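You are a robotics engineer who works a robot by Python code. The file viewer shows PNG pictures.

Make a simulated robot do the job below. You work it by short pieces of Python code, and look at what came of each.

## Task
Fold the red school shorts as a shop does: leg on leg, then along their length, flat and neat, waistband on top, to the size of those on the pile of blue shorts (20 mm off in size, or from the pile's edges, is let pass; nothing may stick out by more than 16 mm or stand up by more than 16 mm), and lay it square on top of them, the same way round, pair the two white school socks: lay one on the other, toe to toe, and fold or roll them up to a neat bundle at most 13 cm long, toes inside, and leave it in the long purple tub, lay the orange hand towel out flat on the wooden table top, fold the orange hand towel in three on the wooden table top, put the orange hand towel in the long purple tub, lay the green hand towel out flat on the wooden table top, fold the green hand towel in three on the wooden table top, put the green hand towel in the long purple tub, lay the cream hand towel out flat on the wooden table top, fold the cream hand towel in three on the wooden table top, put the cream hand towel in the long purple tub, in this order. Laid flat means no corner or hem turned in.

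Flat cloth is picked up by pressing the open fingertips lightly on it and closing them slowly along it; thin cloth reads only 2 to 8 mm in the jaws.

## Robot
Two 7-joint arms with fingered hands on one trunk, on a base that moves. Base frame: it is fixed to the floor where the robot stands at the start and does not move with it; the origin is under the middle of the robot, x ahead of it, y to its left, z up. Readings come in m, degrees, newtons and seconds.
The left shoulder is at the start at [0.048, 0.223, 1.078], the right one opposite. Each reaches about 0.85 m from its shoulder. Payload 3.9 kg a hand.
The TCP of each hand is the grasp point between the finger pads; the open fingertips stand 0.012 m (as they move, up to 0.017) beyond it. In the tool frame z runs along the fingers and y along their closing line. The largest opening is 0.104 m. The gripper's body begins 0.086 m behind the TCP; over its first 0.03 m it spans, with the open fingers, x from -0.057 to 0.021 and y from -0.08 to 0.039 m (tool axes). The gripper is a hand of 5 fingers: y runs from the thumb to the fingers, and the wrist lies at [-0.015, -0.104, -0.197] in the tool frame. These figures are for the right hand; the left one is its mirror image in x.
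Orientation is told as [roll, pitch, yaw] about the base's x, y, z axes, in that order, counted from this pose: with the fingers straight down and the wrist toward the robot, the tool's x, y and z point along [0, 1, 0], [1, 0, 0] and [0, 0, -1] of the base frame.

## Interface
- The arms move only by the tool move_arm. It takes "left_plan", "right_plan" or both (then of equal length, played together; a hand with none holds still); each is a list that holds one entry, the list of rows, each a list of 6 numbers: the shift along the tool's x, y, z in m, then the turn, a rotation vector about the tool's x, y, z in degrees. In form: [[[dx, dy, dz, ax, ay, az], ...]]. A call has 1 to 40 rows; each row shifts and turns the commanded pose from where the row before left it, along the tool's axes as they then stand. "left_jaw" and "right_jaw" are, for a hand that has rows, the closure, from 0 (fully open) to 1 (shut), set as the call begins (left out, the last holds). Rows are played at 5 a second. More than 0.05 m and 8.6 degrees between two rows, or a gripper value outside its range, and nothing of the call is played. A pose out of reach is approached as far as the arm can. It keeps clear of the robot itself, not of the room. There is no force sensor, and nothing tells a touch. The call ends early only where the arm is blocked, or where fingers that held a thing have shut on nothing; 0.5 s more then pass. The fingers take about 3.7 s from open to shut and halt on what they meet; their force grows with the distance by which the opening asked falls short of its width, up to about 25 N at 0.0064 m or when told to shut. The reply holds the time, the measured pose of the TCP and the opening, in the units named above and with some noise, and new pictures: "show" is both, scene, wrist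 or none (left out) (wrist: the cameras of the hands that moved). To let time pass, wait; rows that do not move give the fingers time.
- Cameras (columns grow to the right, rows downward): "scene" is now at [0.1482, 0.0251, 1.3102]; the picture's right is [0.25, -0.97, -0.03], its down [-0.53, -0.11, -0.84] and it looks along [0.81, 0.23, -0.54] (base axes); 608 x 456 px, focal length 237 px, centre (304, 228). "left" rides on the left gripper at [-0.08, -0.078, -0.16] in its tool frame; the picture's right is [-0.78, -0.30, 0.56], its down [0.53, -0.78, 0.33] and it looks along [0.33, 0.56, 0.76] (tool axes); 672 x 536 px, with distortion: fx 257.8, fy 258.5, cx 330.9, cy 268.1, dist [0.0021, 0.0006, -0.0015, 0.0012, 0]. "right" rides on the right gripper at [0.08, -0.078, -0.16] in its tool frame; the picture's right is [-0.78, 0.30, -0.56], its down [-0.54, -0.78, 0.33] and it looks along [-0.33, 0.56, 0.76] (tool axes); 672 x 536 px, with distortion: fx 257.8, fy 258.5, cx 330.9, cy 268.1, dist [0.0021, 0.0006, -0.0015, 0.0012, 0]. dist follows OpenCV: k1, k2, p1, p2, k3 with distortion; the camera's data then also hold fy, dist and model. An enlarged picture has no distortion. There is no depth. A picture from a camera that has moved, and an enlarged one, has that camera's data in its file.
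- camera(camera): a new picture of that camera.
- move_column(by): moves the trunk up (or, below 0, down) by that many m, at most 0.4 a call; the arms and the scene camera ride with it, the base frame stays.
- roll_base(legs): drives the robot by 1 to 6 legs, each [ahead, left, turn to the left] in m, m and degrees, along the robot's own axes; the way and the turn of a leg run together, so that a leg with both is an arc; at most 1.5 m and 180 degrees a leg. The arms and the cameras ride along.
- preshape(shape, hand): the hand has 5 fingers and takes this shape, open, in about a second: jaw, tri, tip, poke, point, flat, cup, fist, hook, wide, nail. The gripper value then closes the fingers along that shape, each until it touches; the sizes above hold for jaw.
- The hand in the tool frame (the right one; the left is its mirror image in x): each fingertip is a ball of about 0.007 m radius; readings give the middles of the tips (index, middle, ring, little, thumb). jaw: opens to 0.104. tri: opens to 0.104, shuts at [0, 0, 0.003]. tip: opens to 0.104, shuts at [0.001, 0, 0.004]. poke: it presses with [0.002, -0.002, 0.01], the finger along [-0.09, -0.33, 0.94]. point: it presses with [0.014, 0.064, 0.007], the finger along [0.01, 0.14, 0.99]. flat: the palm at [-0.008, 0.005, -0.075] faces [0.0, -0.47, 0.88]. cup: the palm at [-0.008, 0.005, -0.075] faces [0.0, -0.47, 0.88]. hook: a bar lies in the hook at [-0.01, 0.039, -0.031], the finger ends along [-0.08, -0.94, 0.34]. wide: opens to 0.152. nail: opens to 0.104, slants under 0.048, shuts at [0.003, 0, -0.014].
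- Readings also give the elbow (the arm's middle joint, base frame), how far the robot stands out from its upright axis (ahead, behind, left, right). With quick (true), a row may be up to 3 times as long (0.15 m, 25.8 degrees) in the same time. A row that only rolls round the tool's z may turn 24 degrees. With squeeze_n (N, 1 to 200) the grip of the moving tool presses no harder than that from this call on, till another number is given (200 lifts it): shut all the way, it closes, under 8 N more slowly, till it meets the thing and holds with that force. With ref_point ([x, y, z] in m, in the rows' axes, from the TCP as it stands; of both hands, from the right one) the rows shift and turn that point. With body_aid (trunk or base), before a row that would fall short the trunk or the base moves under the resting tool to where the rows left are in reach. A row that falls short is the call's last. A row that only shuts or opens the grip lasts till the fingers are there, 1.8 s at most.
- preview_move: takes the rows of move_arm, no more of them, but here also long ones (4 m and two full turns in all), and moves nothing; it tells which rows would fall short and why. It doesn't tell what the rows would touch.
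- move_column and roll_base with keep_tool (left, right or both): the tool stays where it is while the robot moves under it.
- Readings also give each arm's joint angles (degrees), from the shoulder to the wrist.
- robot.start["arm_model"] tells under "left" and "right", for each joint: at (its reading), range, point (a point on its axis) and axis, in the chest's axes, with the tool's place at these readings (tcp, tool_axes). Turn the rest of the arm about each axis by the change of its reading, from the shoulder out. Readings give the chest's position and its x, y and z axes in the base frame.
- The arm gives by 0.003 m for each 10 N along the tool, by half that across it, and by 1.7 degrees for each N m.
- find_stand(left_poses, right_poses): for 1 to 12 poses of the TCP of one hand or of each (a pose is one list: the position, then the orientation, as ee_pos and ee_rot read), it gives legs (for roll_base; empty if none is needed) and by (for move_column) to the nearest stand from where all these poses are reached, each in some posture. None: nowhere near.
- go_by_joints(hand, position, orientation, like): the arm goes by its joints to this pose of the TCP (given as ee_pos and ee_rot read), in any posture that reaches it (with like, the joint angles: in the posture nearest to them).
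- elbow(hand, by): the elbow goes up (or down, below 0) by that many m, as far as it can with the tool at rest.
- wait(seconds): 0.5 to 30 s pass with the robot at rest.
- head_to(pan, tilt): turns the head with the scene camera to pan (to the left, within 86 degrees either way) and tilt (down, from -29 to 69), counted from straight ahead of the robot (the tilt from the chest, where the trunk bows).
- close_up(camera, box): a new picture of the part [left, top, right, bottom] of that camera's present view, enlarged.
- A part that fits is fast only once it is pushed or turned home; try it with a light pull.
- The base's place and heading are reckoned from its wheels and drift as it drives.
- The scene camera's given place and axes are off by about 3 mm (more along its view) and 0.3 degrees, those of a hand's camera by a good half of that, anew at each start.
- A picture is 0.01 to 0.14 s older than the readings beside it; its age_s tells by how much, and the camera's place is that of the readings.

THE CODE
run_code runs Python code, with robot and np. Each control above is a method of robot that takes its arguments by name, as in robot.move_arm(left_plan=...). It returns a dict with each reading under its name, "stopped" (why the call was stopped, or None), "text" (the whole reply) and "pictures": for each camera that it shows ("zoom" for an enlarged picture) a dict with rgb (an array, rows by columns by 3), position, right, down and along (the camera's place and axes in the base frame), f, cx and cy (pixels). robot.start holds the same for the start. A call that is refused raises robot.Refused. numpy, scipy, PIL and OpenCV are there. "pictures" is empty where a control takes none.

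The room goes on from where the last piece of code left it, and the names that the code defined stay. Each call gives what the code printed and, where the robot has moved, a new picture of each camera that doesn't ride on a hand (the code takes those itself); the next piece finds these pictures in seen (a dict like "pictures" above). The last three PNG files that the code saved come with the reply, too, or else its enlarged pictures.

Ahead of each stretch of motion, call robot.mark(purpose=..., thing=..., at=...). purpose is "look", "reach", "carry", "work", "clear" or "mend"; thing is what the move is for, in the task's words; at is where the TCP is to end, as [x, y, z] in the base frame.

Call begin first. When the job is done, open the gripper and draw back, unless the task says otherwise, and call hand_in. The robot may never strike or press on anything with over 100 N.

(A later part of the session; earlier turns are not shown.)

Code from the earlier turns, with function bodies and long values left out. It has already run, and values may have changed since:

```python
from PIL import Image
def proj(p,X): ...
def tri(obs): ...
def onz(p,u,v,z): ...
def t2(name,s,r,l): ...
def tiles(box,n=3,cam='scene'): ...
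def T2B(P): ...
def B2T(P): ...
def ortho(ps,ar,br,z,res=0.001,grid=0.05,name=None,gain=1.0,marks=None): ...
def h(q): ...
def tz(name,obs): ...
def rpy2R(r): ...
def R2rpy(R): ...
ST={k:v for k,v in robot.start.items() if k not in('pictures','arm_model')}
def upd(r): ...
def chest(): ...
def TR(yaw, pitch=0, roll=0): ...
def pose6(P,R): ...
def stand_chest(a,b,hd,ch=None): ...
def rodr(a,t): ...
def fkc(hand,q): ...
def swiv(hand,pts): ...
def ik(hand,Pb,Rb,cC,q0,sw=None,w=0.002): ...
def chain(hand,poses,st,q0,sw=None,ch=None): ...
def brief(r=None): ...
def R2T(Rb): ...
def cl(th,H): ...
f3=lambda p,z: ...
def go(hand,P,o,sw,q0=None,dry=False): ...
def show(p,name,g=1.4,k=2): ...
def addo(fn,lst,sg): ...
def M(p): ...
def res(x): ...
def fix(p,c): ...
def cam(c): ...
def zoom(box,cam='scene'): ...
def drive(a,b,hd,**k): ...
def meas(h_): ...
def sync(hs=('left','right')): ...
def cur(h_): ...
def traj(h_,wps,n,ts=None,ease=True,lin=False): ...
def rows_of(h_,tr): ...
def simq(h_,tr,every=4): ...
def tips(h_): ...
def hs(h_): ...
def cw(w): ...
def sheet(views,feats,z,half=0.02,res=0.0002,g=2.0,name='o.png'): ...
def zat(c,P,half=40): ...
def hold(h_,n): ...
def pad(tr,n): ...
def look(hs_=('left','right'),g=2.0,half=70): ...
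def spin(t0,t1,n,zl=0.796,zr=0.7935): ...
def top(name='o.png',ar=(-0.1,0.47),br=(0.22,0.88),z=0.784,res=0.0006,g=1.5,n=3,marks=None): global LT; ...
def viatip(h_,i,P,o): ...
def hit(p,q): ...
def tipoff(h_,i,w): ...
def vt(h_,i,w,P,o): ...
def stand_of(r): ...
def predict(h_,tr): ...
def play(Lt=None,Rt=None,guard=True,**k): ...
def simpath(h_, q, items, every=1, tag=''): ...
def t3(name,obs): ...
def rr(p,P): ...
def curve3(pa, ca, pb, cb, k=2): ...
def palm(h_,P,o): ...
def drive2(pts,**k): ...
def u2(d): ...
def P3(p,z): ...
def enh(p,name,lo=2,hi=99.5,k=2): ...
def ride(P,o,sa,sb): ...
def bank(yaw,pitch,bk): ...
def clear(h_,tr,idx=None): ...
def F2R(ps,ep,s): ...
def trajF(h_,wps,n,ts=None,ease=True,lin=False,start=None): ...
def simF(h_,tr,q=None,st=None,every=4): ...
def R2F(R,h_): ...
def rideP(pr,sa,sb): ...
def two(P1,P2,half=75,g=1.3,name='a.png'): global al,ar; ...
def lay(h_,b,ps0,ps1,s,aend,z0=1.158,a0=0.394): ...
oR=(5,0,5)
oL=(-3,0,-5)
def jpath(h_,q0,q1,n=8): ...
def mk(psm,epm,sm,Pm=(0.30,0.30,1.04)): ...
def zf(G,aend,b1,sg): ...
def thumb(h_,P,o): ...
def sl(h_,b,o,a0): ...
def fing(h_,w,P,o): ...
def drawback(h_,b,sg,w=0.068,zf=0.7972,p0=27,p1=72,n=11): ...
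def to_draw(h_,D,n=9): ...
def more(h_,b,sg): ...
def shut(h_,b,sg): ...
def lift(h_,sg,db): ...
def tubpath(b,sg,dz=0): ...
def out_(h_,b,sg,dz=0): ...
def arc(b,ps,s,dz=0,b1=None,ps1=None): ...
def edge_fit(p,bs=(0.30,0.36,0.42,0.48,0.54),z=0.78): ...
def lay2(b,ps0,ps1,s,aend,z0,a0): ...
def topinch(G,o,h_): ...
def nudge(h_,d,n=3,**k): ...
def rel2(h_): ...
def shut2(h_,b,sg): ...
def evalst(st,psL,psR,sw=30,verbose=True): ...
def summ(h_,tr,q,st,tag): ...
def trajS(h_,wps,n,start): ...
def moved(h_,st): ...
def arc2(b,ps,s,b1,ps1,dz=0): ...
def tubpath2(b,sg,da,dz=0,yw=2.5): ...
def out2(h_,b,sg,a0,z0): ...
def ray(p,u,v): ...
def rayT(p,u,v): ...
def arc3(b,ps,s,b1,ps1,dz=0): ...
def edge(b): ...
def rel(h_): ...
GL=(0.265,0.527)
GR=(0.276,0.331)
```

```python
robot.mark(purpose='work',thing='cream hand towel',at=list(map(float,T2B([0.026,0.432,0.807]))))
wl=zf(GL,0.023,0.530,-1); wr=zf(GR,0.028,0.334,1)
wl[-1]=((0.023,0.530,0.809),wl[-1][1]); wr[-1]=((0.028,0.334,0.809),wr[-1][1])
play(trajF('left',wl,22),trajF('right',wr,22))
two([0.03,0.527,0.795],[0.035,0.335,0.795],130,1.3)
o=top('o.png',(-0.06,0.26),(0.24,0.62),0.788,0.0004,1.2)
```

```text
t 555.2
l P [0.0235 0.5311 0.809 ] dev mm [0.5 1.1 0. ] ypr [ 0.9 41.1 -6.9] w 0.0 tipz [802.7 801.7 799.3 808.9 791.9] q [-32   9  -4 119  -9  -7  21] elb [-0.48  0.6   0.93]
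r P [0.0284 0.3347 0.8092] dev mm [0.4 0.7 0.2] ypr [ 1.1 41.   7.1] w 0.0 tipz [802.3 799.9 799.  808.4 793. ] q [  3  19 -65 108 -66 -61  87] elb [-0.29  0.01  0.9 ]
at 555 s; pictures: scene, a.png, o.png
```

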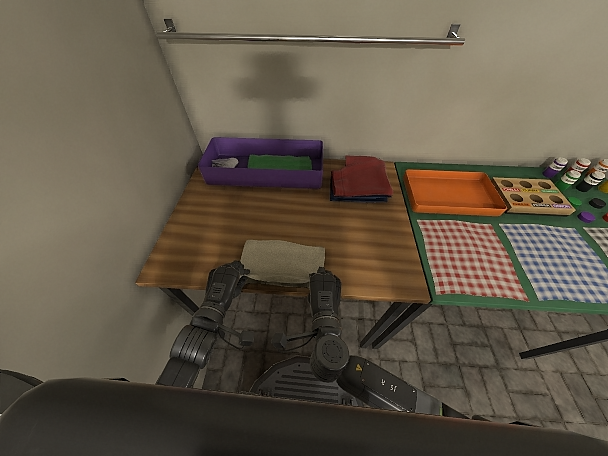

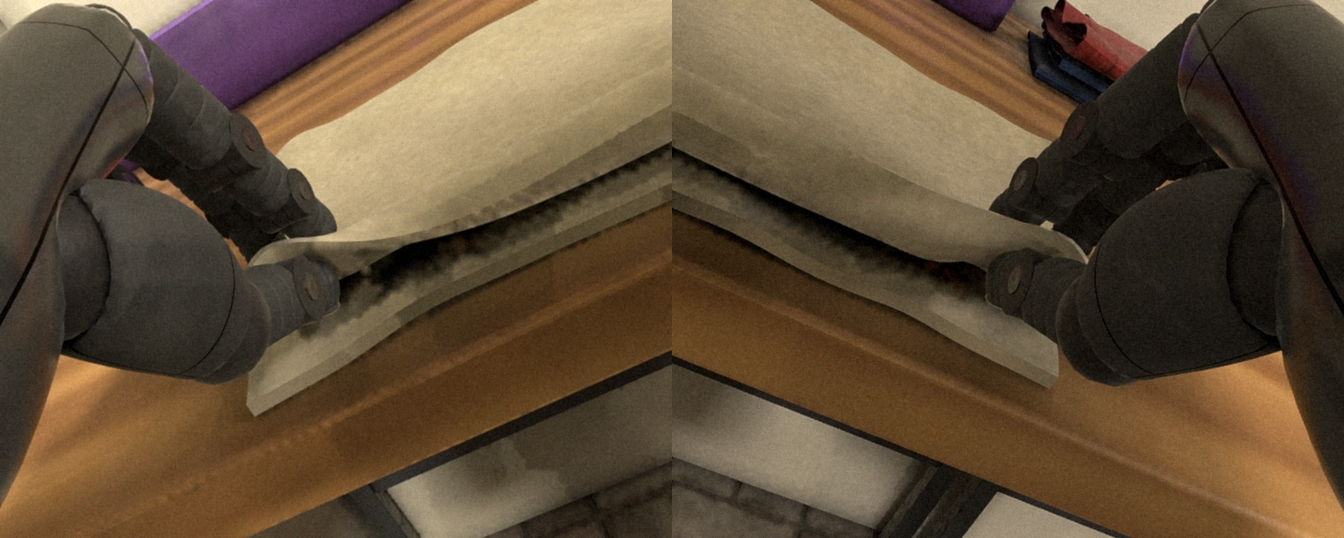

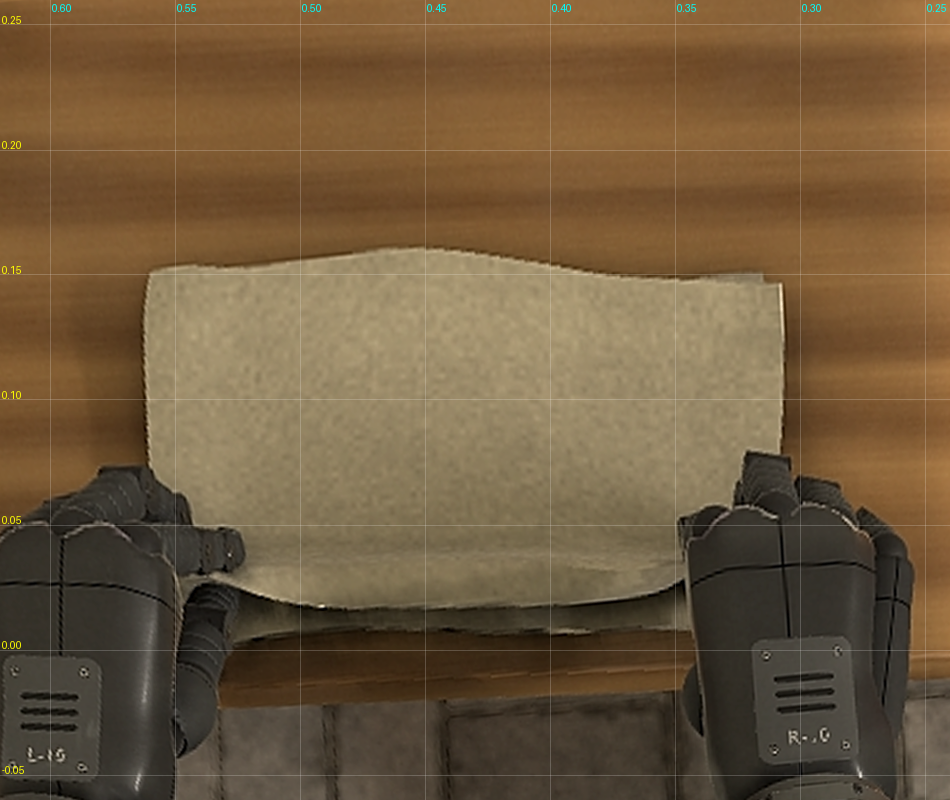

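```python
robot.mark(purpose='clear',thing='cream hand towel',at=list(map(float,T2B([0.0,0.432,0.85]))))
def rel2(h_):
    P=cur(h_)[0]
    return trajF(h_,[(P+[-0.002,0,0.005],None),(P+[-0.018,0,0.013],None),(P+[-0.026,0,0.043],None)],10,ts=[.35,.68,1],ease=False)
play(rel2('left'),rel2('right'),lj=cw(0.02),rj=cw(0.02))
upd(robot.wait(seconds=1.0))
two([0.03,0.51,0.79],[0.035,0.35,0.79],130,1.3)
o=top('o.png',(-0.06,0.26),(0.24,0.62),0.790,0.0004,1.2)
```

```text
t 557.5
l P [-0.0028  0.5313  0.8521] dev mm [0.2 1.3 0.1] ypr [ 0.9 41.  -6.9] w 0.0214 tipz [854.1 851.9 853.4 863.2 830.9] q [-38  10  -3 130  -8 -12  21] elb [-0.51  0.61  0.95]
r P [0.002  0.3346 0.8528] dev mm [0.  0.6 0.8] ypr [ 1.  41.   7.2] w 0.0214 tipz [854.1 852.5 854.3 864.3 832.2] q [  0  20 -66 118 -65 -66  79] elb [-0.31  0.01  0.9 ]
at 559 s; pictures: scene, a.png, o.png
```

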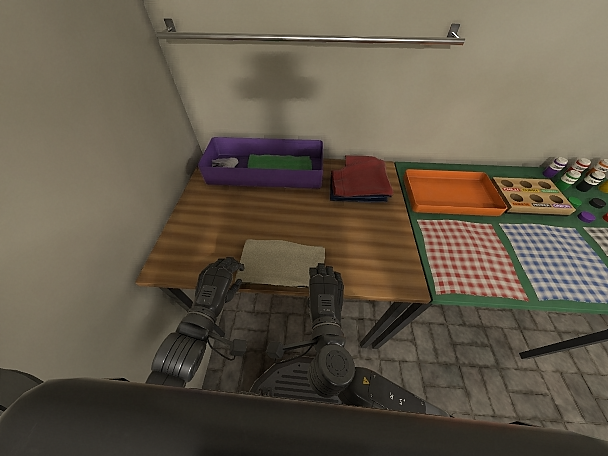

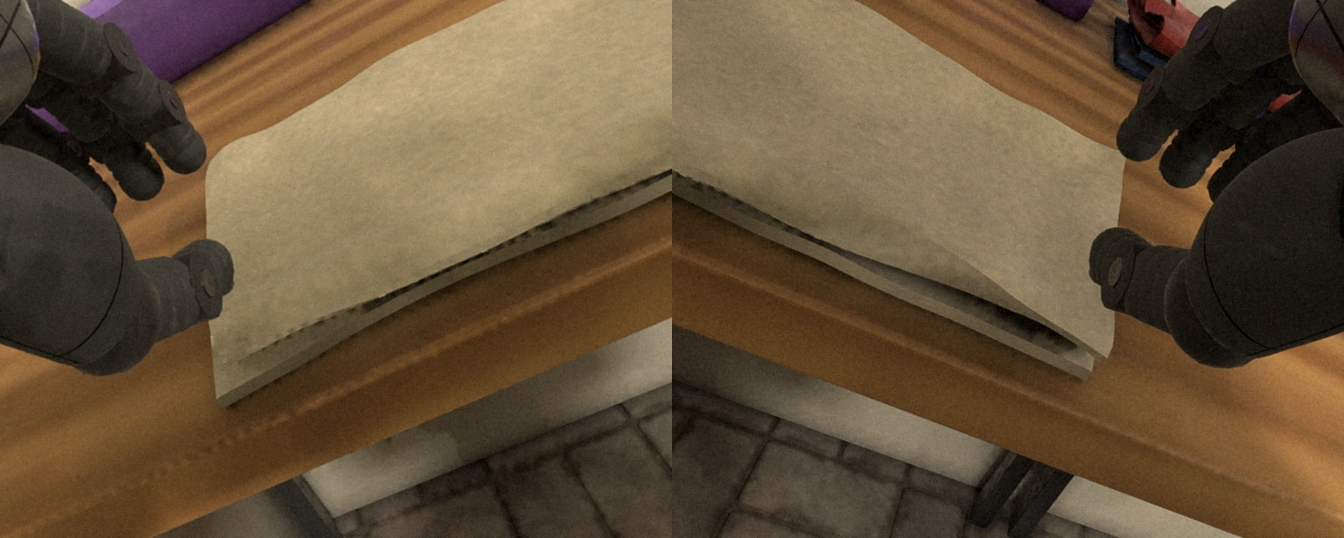

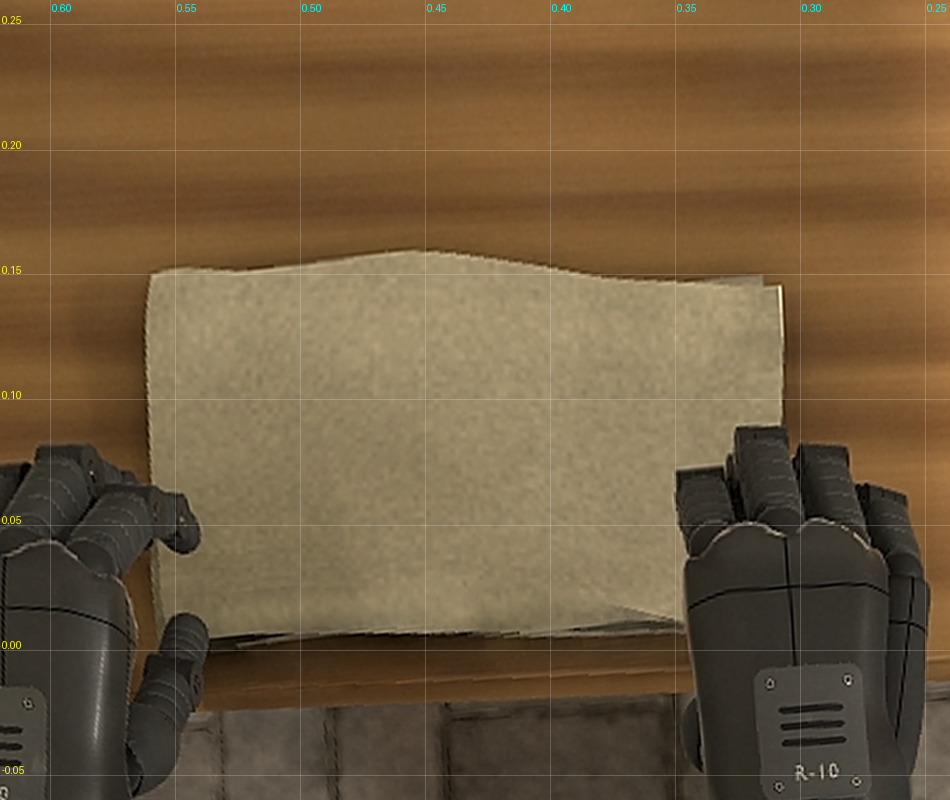

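```python
robot.mark(purpose='reach',thing='cream hand towel',at=list(map(float,T2B([-0.02,0.433,0.794]))))
bL,bR=0.529,0.339
DL=drawback('left',bL,-1,p0=33,n=10); DR=drawback('right',bR,1,p0=35,n=10)
play(to_draw('left',DL),to_draw('right',DR),lj=cw(0.068),rj=cw(0.068))
play(DL[1:],DR[1:])
two([-0.02,0.52,0.785],[-0.02,0.345,0.785],130,1.4)
o=top('o.png',(-0.10,0.20),(0.24,0.62),0.790,0.0004,1.2)
```

```text
t 560.6
l P [0.0067 0.5278 0.7791] dev mm [0.6 1.5 0.7] ypr [ 0.9 33.4 -6.1] w 0.0679 tipz [792.  790.8 793.2 800.2 746.8] q [-32   9  -5 119  -9 -14  20] elb [-0.48  0.6   0.93]
r P [0.0141 0.3411 0.778 ] dev mm [1.  0.7 0.8] ypr [ 1.1 35.4  6.1] w 0.0683 tipz [791.9 790.5 791.5 802.9 744.1] q [  1  17 -65 106 -63 -62  86] elb [-0.3   0.02  0.9 ]
t 562.9
l P [-0.0164  0.5279  0.7597] dev mm [0.9 1.3 0.2] ypr [ 1.  72.2 -5.9] w 0.0688 tipz [790.4 790.5 791.3 793.6 712.2] q [-28   2  -1  82  -2  56   5] elb [-0.46  0.56  0.92]
r P [-0.0084  0.3419  0.7602] dev mm [1.  1.1 0.7] ypr [ 1.7 72.3  5.5] w 0.0685 tipz [791.2 790.2 792.7 796.9 712.3] q [   4   11  -77   70 -111  -82  128] elb [-0.29  0.06  0.89]
at 563 s; pictures: scene, a.png, o.png
```

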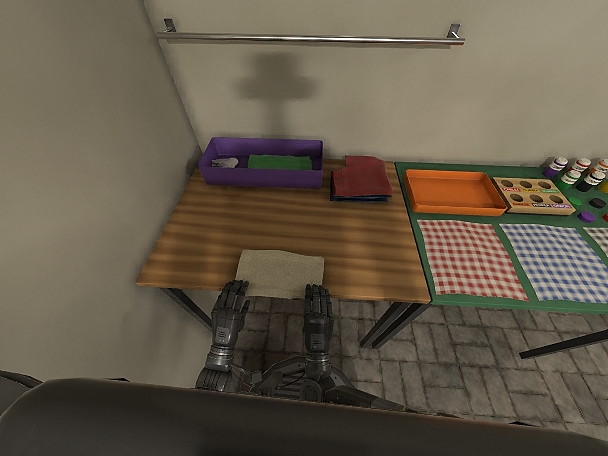

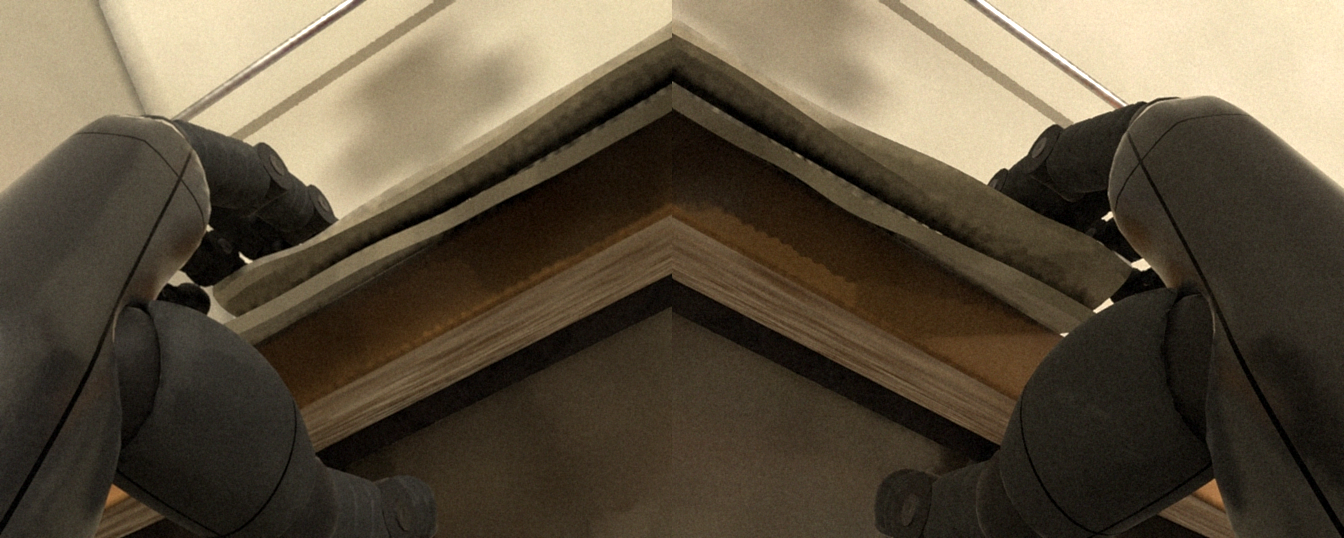

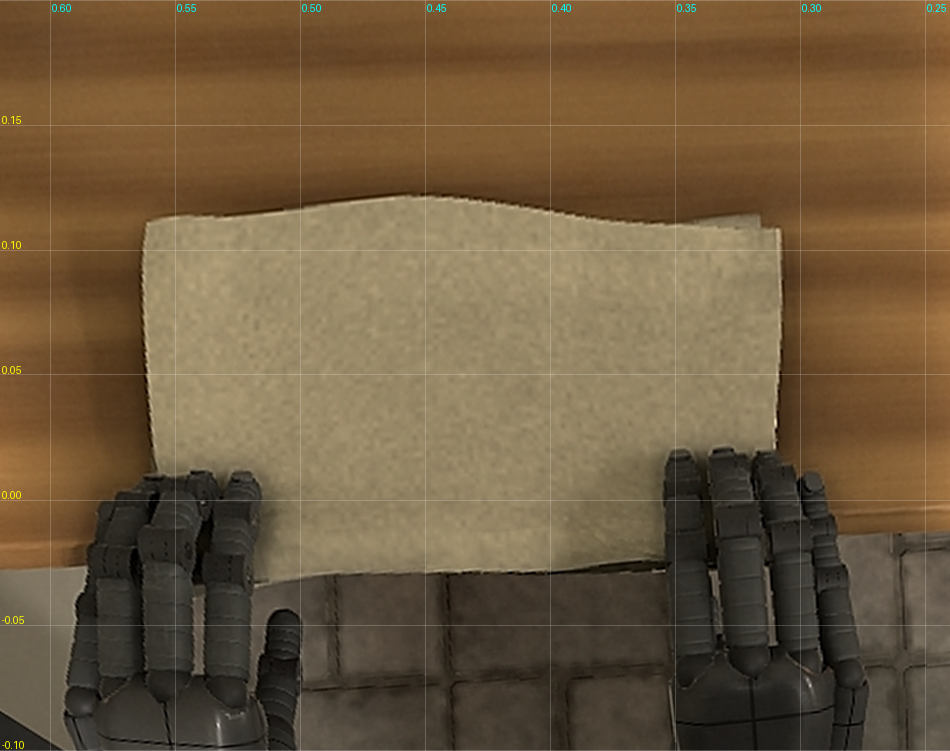

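```python
play(shut2('left',bL,-1),shut2('right',bR,1),lj=1,rj=1)
two([-0.03,0.52,0.79],[-0.03,0.345,0.79],130,1.6,name='b.png')
if max(ST['left_width'],ST['right_width'])<0.008:
    robot.mark(purpose='carry',thing='cream hand towel',at=list(map(float,T2B([0.113,0.464,1.02]))))
    play(lift('left',-1,0.03),lift('right',1,0.03))
    two(cur('left')[0]+[0,-0.03,0],cur('right')[0]+[0,0.03,0],130,1.5)
```

```text
t 566.1
l P [-0.0231  0.5288  0.7944] dev mm [0.8 2.1 0.4] ypr [ 0.7 74.4 -5.7] w 0.0 tipz [788.6 789.5 786.6 828.6 771.5] q [-30  14 -13  90  17  56  -9] elb [-0.47  0.62  0.93]
r P [-0.015   0.3415  0.7948] dev mm [1.  0.7 0.8] ypr [ 1.5 74.3  5.3] w 0.0 tipz [791.3 789.5 788.6 829.8 773. ] q [   3   14  -77   78 -112  -82  122] elb [-0.3   0.05  0.89]
t 570.0
l P [0.1069 0.5587 1.0187] dev mm [ 0.8  2.1 -0.3] ypr [ 0.8 50.1 -5.9] w 0.0 tipz [1011.3 1010.  1009.1 1047.4  997.3] q [ -9   9   5 138  13 -41   3] elb [-0.36  0.6   0.89]
r P [0.1154 0.3713 1.0187] dev mm [ 1.4  0.6 -0.3] ypr [ 1.1 50.   5.8] w 0.0 tipz [1012.5 1010.2 1009.9 1046.9  998.5] q [ 18   4 -56 121 -50 -69  54] elb [-0.21  0.1   0.9 ]
at 570 s; pictures: scene, b.png, a.png
```

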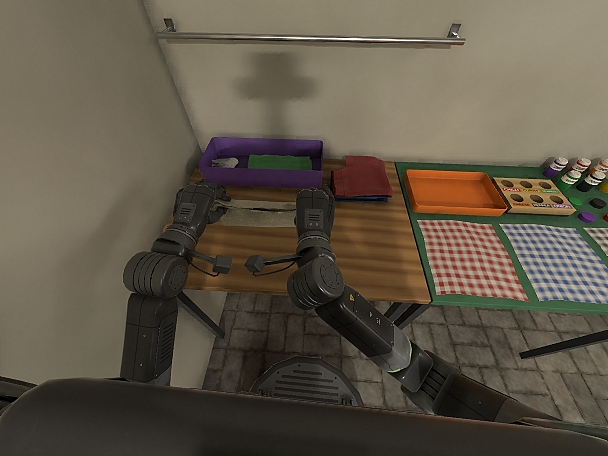

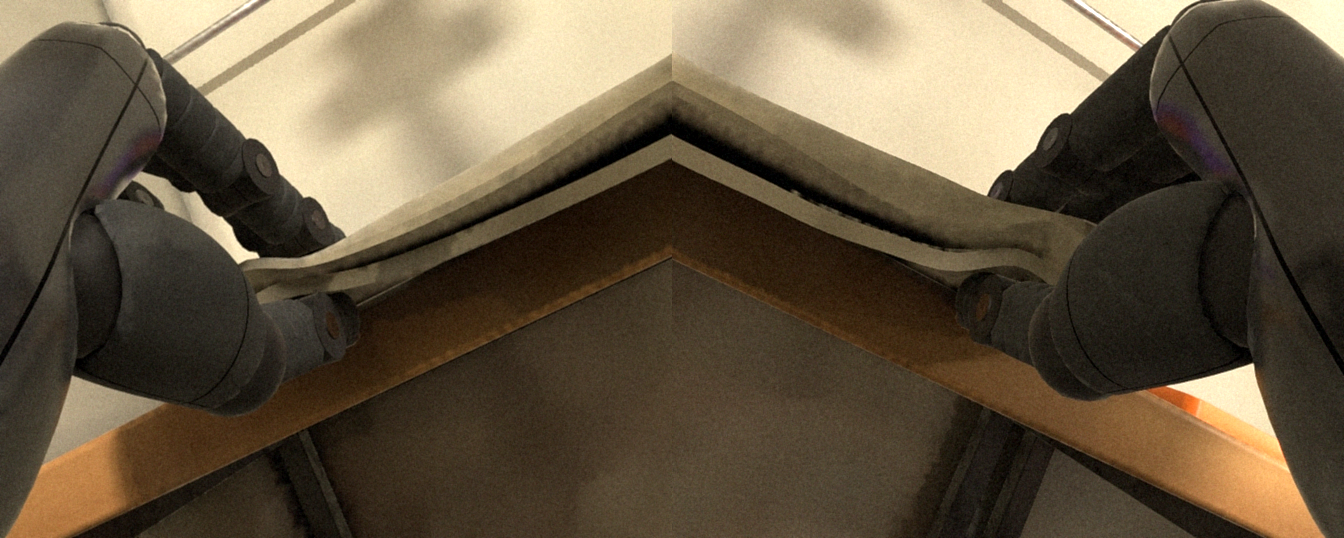

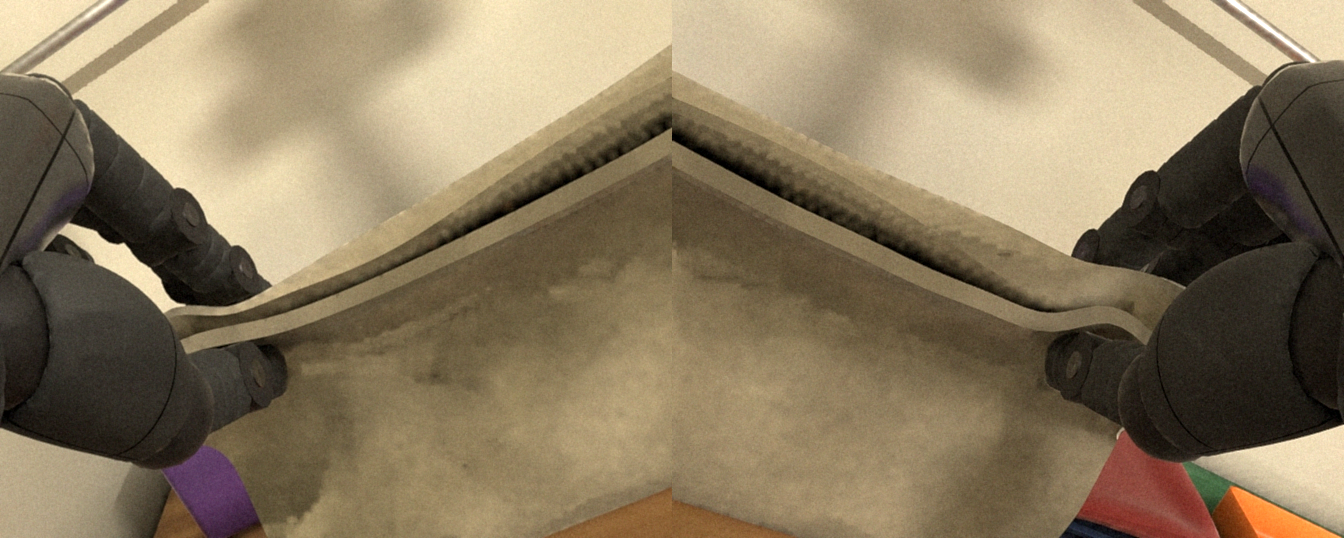

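```python
robot.mark(purpose='carry',thing='cream hand towel',at=list(map(float,T2B([0.323,0.506,1.019]))))
r=drive(-0.12,0.365,0.9); sync()
zs=zat('scene',[0.52,0.52,0.84],85); show(zs,'s.png',1.5,2)
pl=cam('left'); pr_=cam('right')
Image.fromarray(np.clip(np.hstack([pl['rgb'],pr_['rgb']])*1.3,0,255).astype(np.uint8)).save('a.png')
```

```text
leg [0.2129 0.0385] 0.0
stopped: None t 572.2
l P [0.319  0.5999 1.0184] ypr [ 0.9 50.1 -5.9] w 0.0 q [ -9   9   5 138  13 -41   3] elb [-0.147  0.641  0.892]
r P [0.3281 0.4124 1.0183] ypr [ 1.2 50.   5.7] w 0.0 q [ 18   4 -56 121 -50 -69  54] elb [0.007 0.137 0.905]
base [-0.1186  0.3631] 1.0 chest [-0.1456  0.3673  1.2144] pitch 0.9 out [0.48, 0.35, 0.33, 0.31] [-0.329, 0.063]
at 573 s; pictures: scene, s.png, a.png
```

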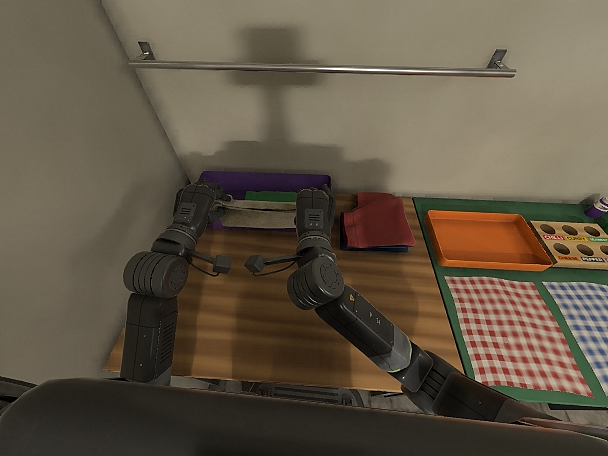

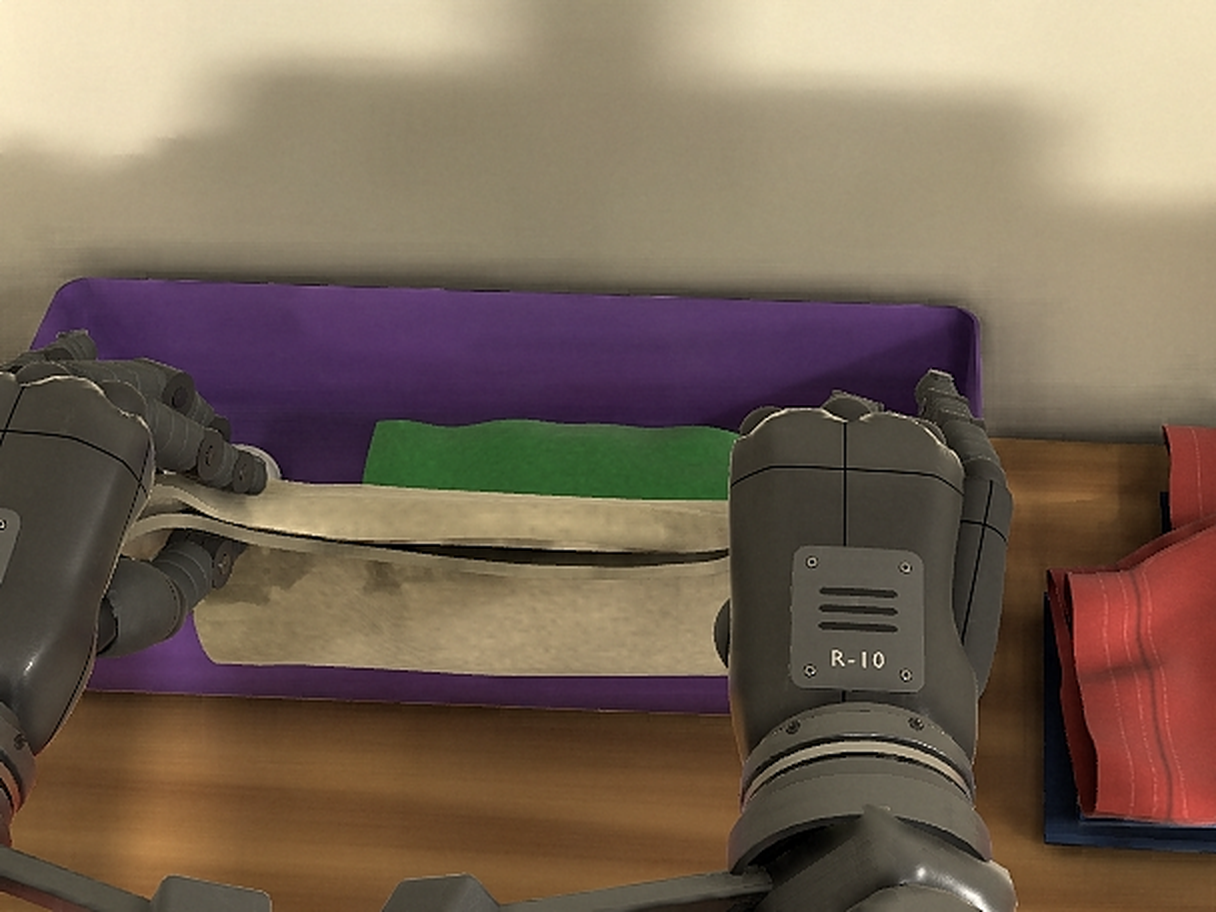

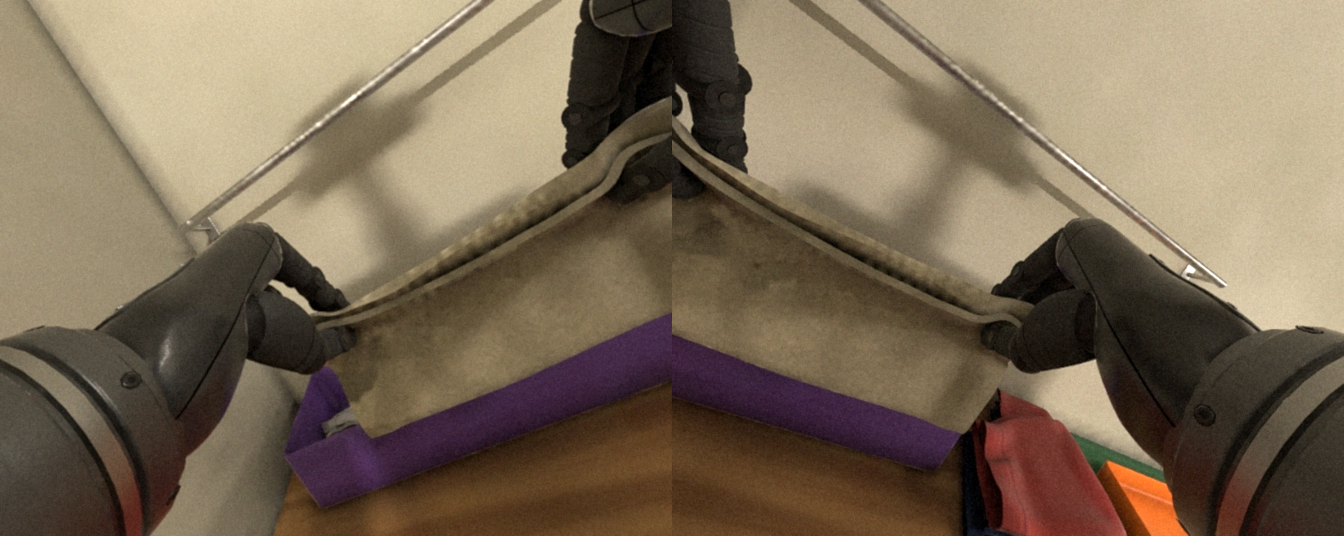

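```python
for nm,uv,z_ in [('rim back L',(90,279),0.873),('rim back mid',(550,291),0.873),('rim back R',(955,306),0.873),('rim right',(981,380),0.873),('foot',(200,695),0.781),('foot',(700,713),0.781),('green far L',(378,421),0.812),('green far',(500,421),0.812),('green far',(700,426),0.812)]:
    print(nm,B2T(onz(zs,uv[0]/2,uv[1]/2,z_)))
print(tz('tail L',[(zs,(213,661)),(pl,(2*371,2*437))]))
```

```text
rim back L [0.5813 0.787  0.873 ]
rim back mid [0.5969 0.5578 0.873 ]
rim back R [0.6072 0.3581 0.873 ]
rim right [0.5555 0.3436 0.873 ]
foot [0.4   0.698 0.781]
foot [0.4147 0.4616 0.781 ]
green far L [0.559  0.6468 0.812 ]
green far [0.5657 0.5846 0.812 ]
green far [0.5731 0.4821 0.812 ]
tail L [0.3212 0.6313 0.9162] [0.0016, 0.0016]
[0.3212 0.6313 0.9162]
at 573 s; pictures: none, as the robot has not moved
```

```python
def tubpath3(b,sg,da,yw=3.0):
    o=lambda p:(yw,p,sg*6)
    return [((0.39+da,b,1.018),o(50)),((0.465+da,b,1.008),o(50)),((0.518+da,b,0.965),o(53)),((0.553+da,b,0.94),o(53)),((0.542+da,b,0.915),o(42)),((0.524+da,b,0.887),o(28)),((0.504+da,b,0.861),o(12)),((0.486+da,b,0.843),o(1))]
robot.mark(purpose='carry',thing='cream hand towel',at=list(map(float,T2B([0.486,0.514,0.843]))))
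WL=tubpath3(0.608,-1,-0.005); WR=tubpath3(0.420,1,0.005)
play(traj('left',WL[:4],16),traj('right',WR[:4],16),quiet=True)
play(traj('left',WL[4:],14),traj('right',WR[4:],14))
two([0.50,0.54,0.825],[0.51,0.48,0.825],150,1.8)
z=zat('scene',[0.52,0.515,0.83],60); show(z,'s.png',1.8,2)
```

```text
t 580.4
l P [0.4796 0.6073 0.8433] dev mm [-1.4 -0.7  0.3] ypr [ 2.9  1.  -5.8] w 0.0 tipz [833.1 831.  833.4 844.4 832.4] q [ 34  14 -12  79  17 -71  13] elb [0.08 0.67 0.96]
r P [0.4898 0.4201 0.8439] dev mm [-1.2  0.1  0.9] ypr [3.  1.  5.8] w 0.0 tipz [833.7 831.1 833.  844.8 832. ] q [ 52  -1 -52  60  15 -65  48] elb [0.16 0.17 1.02]
at 581 s; pictures: scene, a.png, s.png
```

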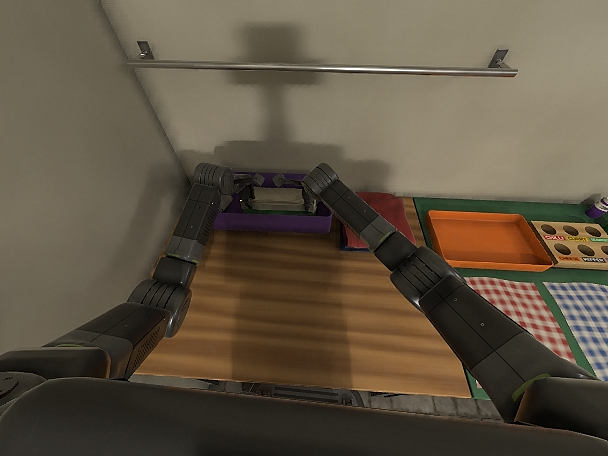

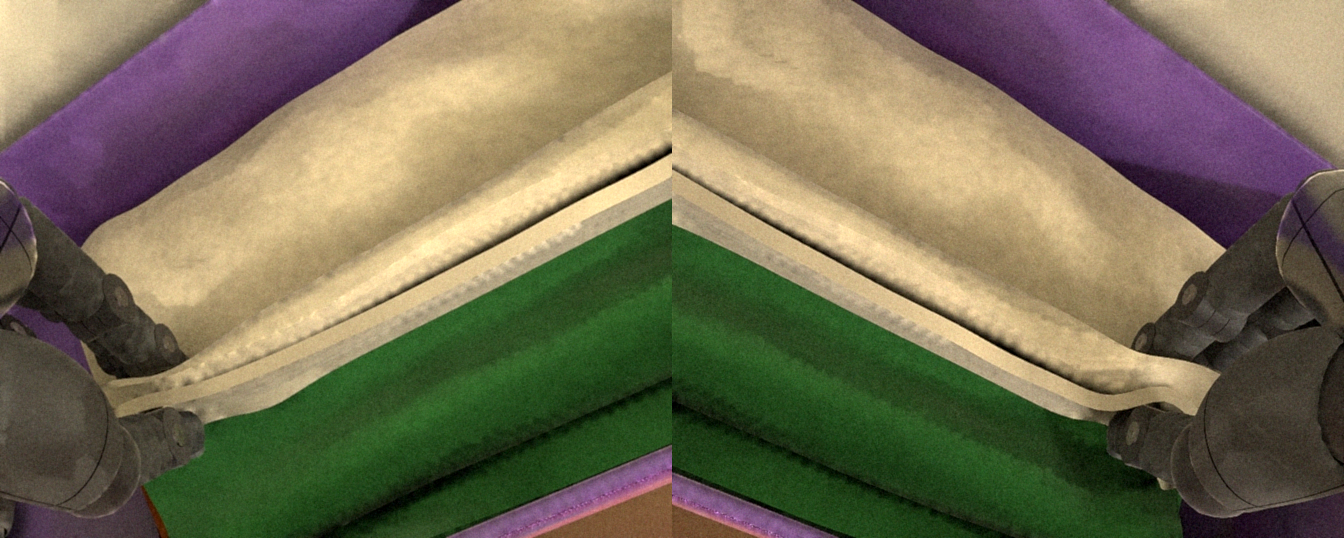

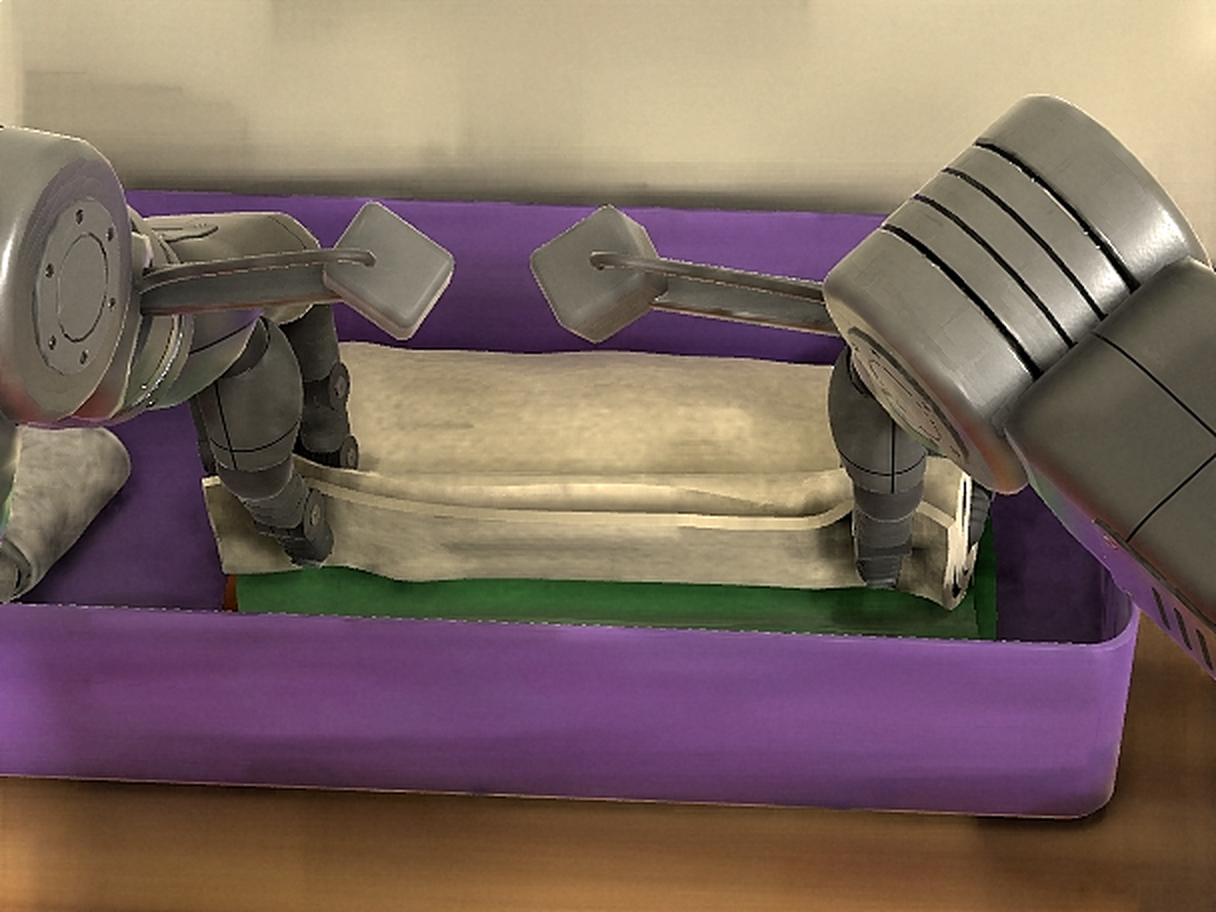

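```python
print(B2T(onz(z,300,176,0.826)),B2T(onz(z,190,172,0.826)))
play(traj('left',[((0.473,0.608,0.844),(3,-1,-6))],3,ease=False),traj('right',[((0.483,0.420,0.844),(3,-1,6))],3,ease=False),quiet=True)
robot.mark(purpose='clear',thing='cream hand towel',at=list(map(float,T2B([0.455,0.514,0.93]))))
def out3(h_,b,sg,a0,z0):
    return traj(h_,[((a0-0.002,b,z0+0.002),(3,-1,sg*6)),((a0-0.007,b,z0+0.016),(3,-1,sg*6)),((a0-0.014,b,z0+0.046),(3,2,sg*6)),((a0-0.022,b,0.93),(3,8,sg*6))],13,ts=[.3,.55,.78,1],ease=False)
play(out3('left',0.608,-1,0.473,0.844),out3('right',0.420,1,0.483,0.844),lj=cw(0.026),rj=cw(0.026))
z=zat('scene',[0.52,0.54,0.83],75); show(z,'s.png',1.8,2)
pl=cam('left'); pr_=cam('right')
Image.fromarray(np.clip(np.hstack([pl['rgb'],pr_['rgb']])*1.7,0,255).astype(np.uint8)).save('a.png')
```

```text
[0.5741 0.5277 0.826 ] [0.5698 0.6064 0.826 ]
t 585.8
l P [0.4497 0.6074 0.9312] dev mm [-1.3 -0.6  1.2] ypr [ 3.   8.1 -5.8] w 0.0242 tipz [924.1 921.7 924.3 934.5 918.5] q [ 31  17 -10  99  17 -80  16] elb [0.06 0.69 0.95]
r P [0.4594 0.4194 0.9306] dev mm [-1.6 -0.6  0.6] ypr [2.9 7.9 6.2] w 0.0246 tipz [922.8 921.3 922.1 934.4 917.7] q [ 52   4 -53  82  11 -78  53] elb [0.16 0.14 1.02]
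at 586 s; pictures: scene, s.png, a.png
```

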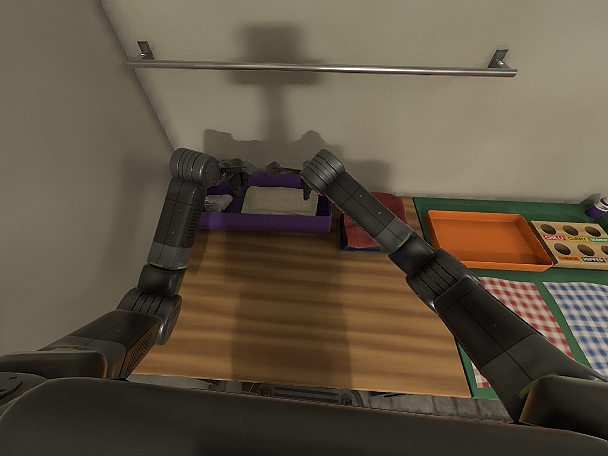

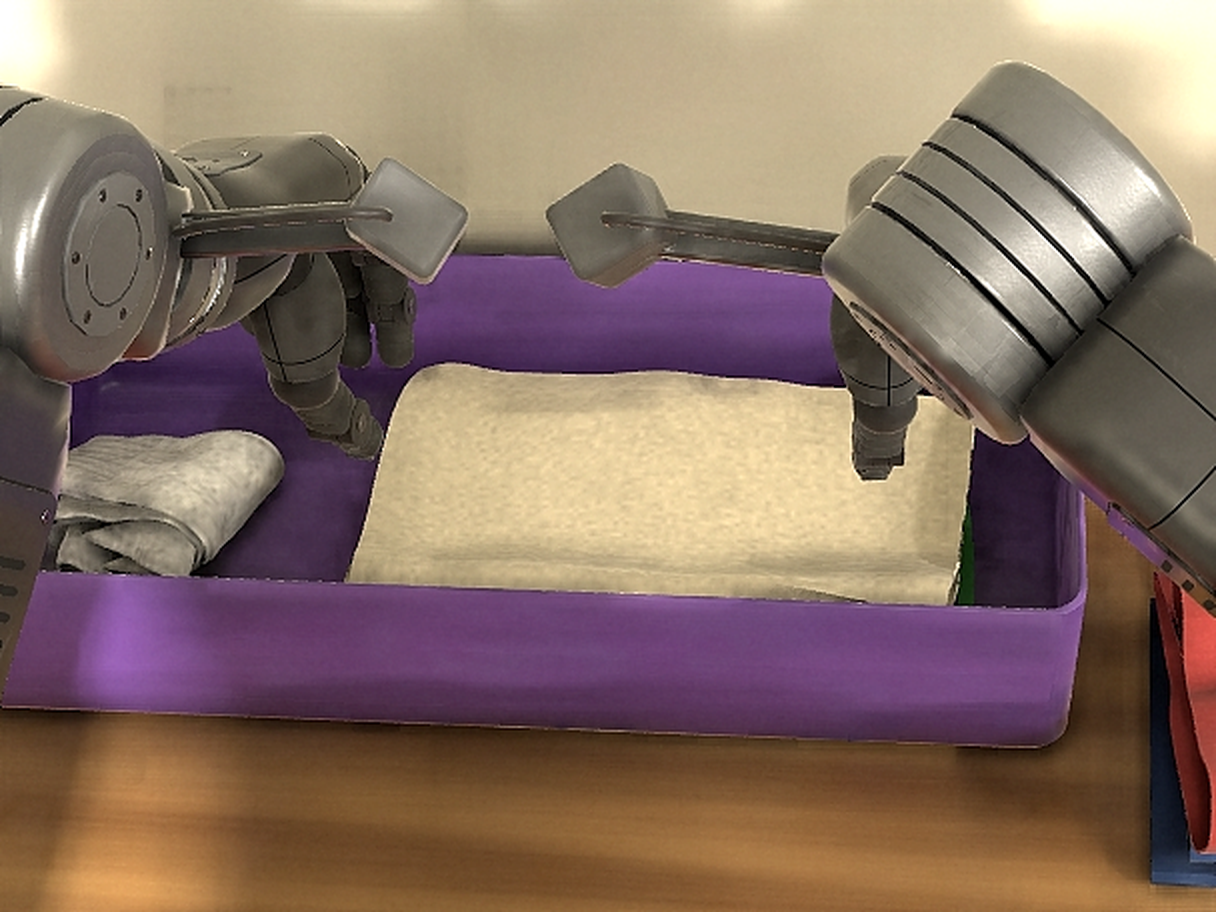

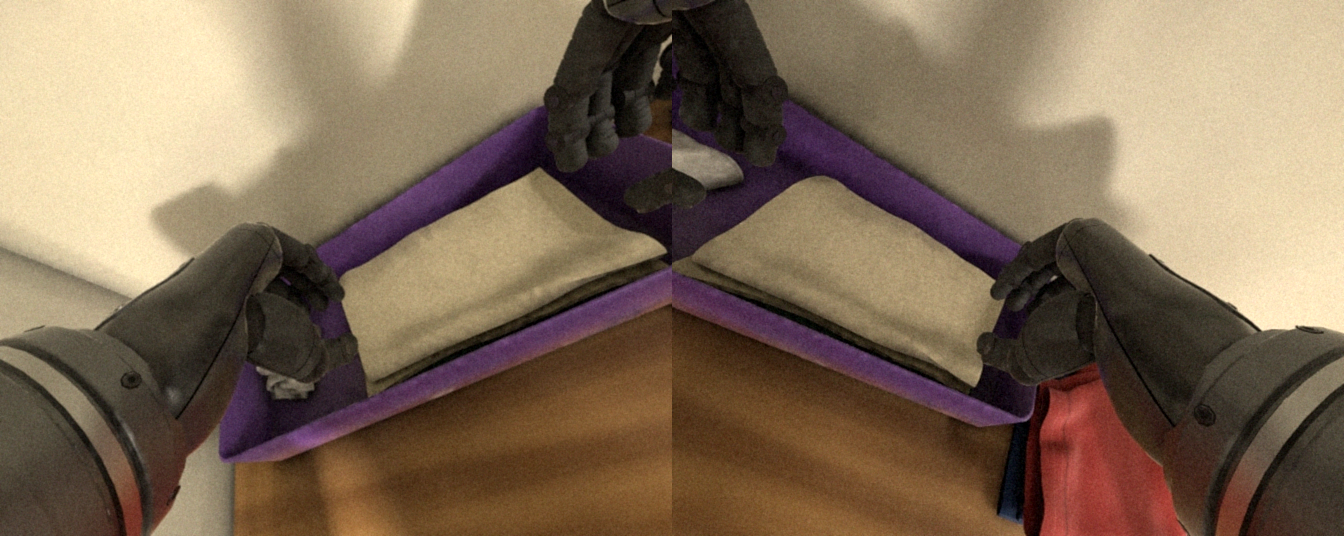

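```python
robot.mark(purpose='clear',thing='cream hand towel',at=list(map(float,T2B([0.30,0.49,1.0]))))
Lt=traj('left',[((0.40,0.605,0.975),(3,22,-6)),((0.30,0.60,1.0),(3,35,-6))],12); Rt=traj('right',[((0.41,0.405,0.975),(3,22,6)),((0.30,0.375,1.0),(3,35,6))],12)
simF('left',Lt,every=6)
play(Lt,Rt,lj=0,rj=0)
zsh=zat('scene',[0.47,0.18,0.83],52); show(zsh,'s.png',1.6,2)
ztb=zat('scene',[0.50,0.58,0.82],75); show(ztb,'t.png',1.6,2)
qr=zat('right',[0.47,0.18,0.83],150); show(qr,'r.png',1.6,1.6)
```

```text
l 5 [0.385 0.604 0.981] [ -2. -28.  -6.] q [ 15  19  -5 124  13 -73  19] e 0.000 0.0 elb [-0.01  0.7   0.92] wr [0.21 0.63 1.11] cam [0.25 0.53 1.1 ] sw 21
l 11 [0.3 0.6 1. ] [ -2. -18.  -5.] q [ -5  19   0 143   7 -64  20] e 0.000 0.0 elb [-0.12  0.7   0.9 ] wr [0.1  0.63 1.1 ] cam [0.14 0.53 1.09] sw 22
t 589.2
l P [0.2985 0.5986 1.0004] dev mm [-1.5 -1.4  0.4] ypr [ 2.9 35.  -5.8] w 0.0964 tipz [1025.7 1023.1 1023.9 1038.6  958.3] q [ -4  20  -1 143   6 -64  21] elb [-0.12  0.7   0.91]
r P [0.2996 0.3747 1.0007] dev mm [-0.4 -0.3  0.7] ypr [ 3.1 34.8  5.9] w 0.0984 tipz [1025.8 1022.5 1024.4 1039.   957.7] q [ 36  18 -66 131 -23 -92  64] elb [0.09 0.06 0.96]
at 590 s; pictures: scene, s.png, t.png, r.png
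```

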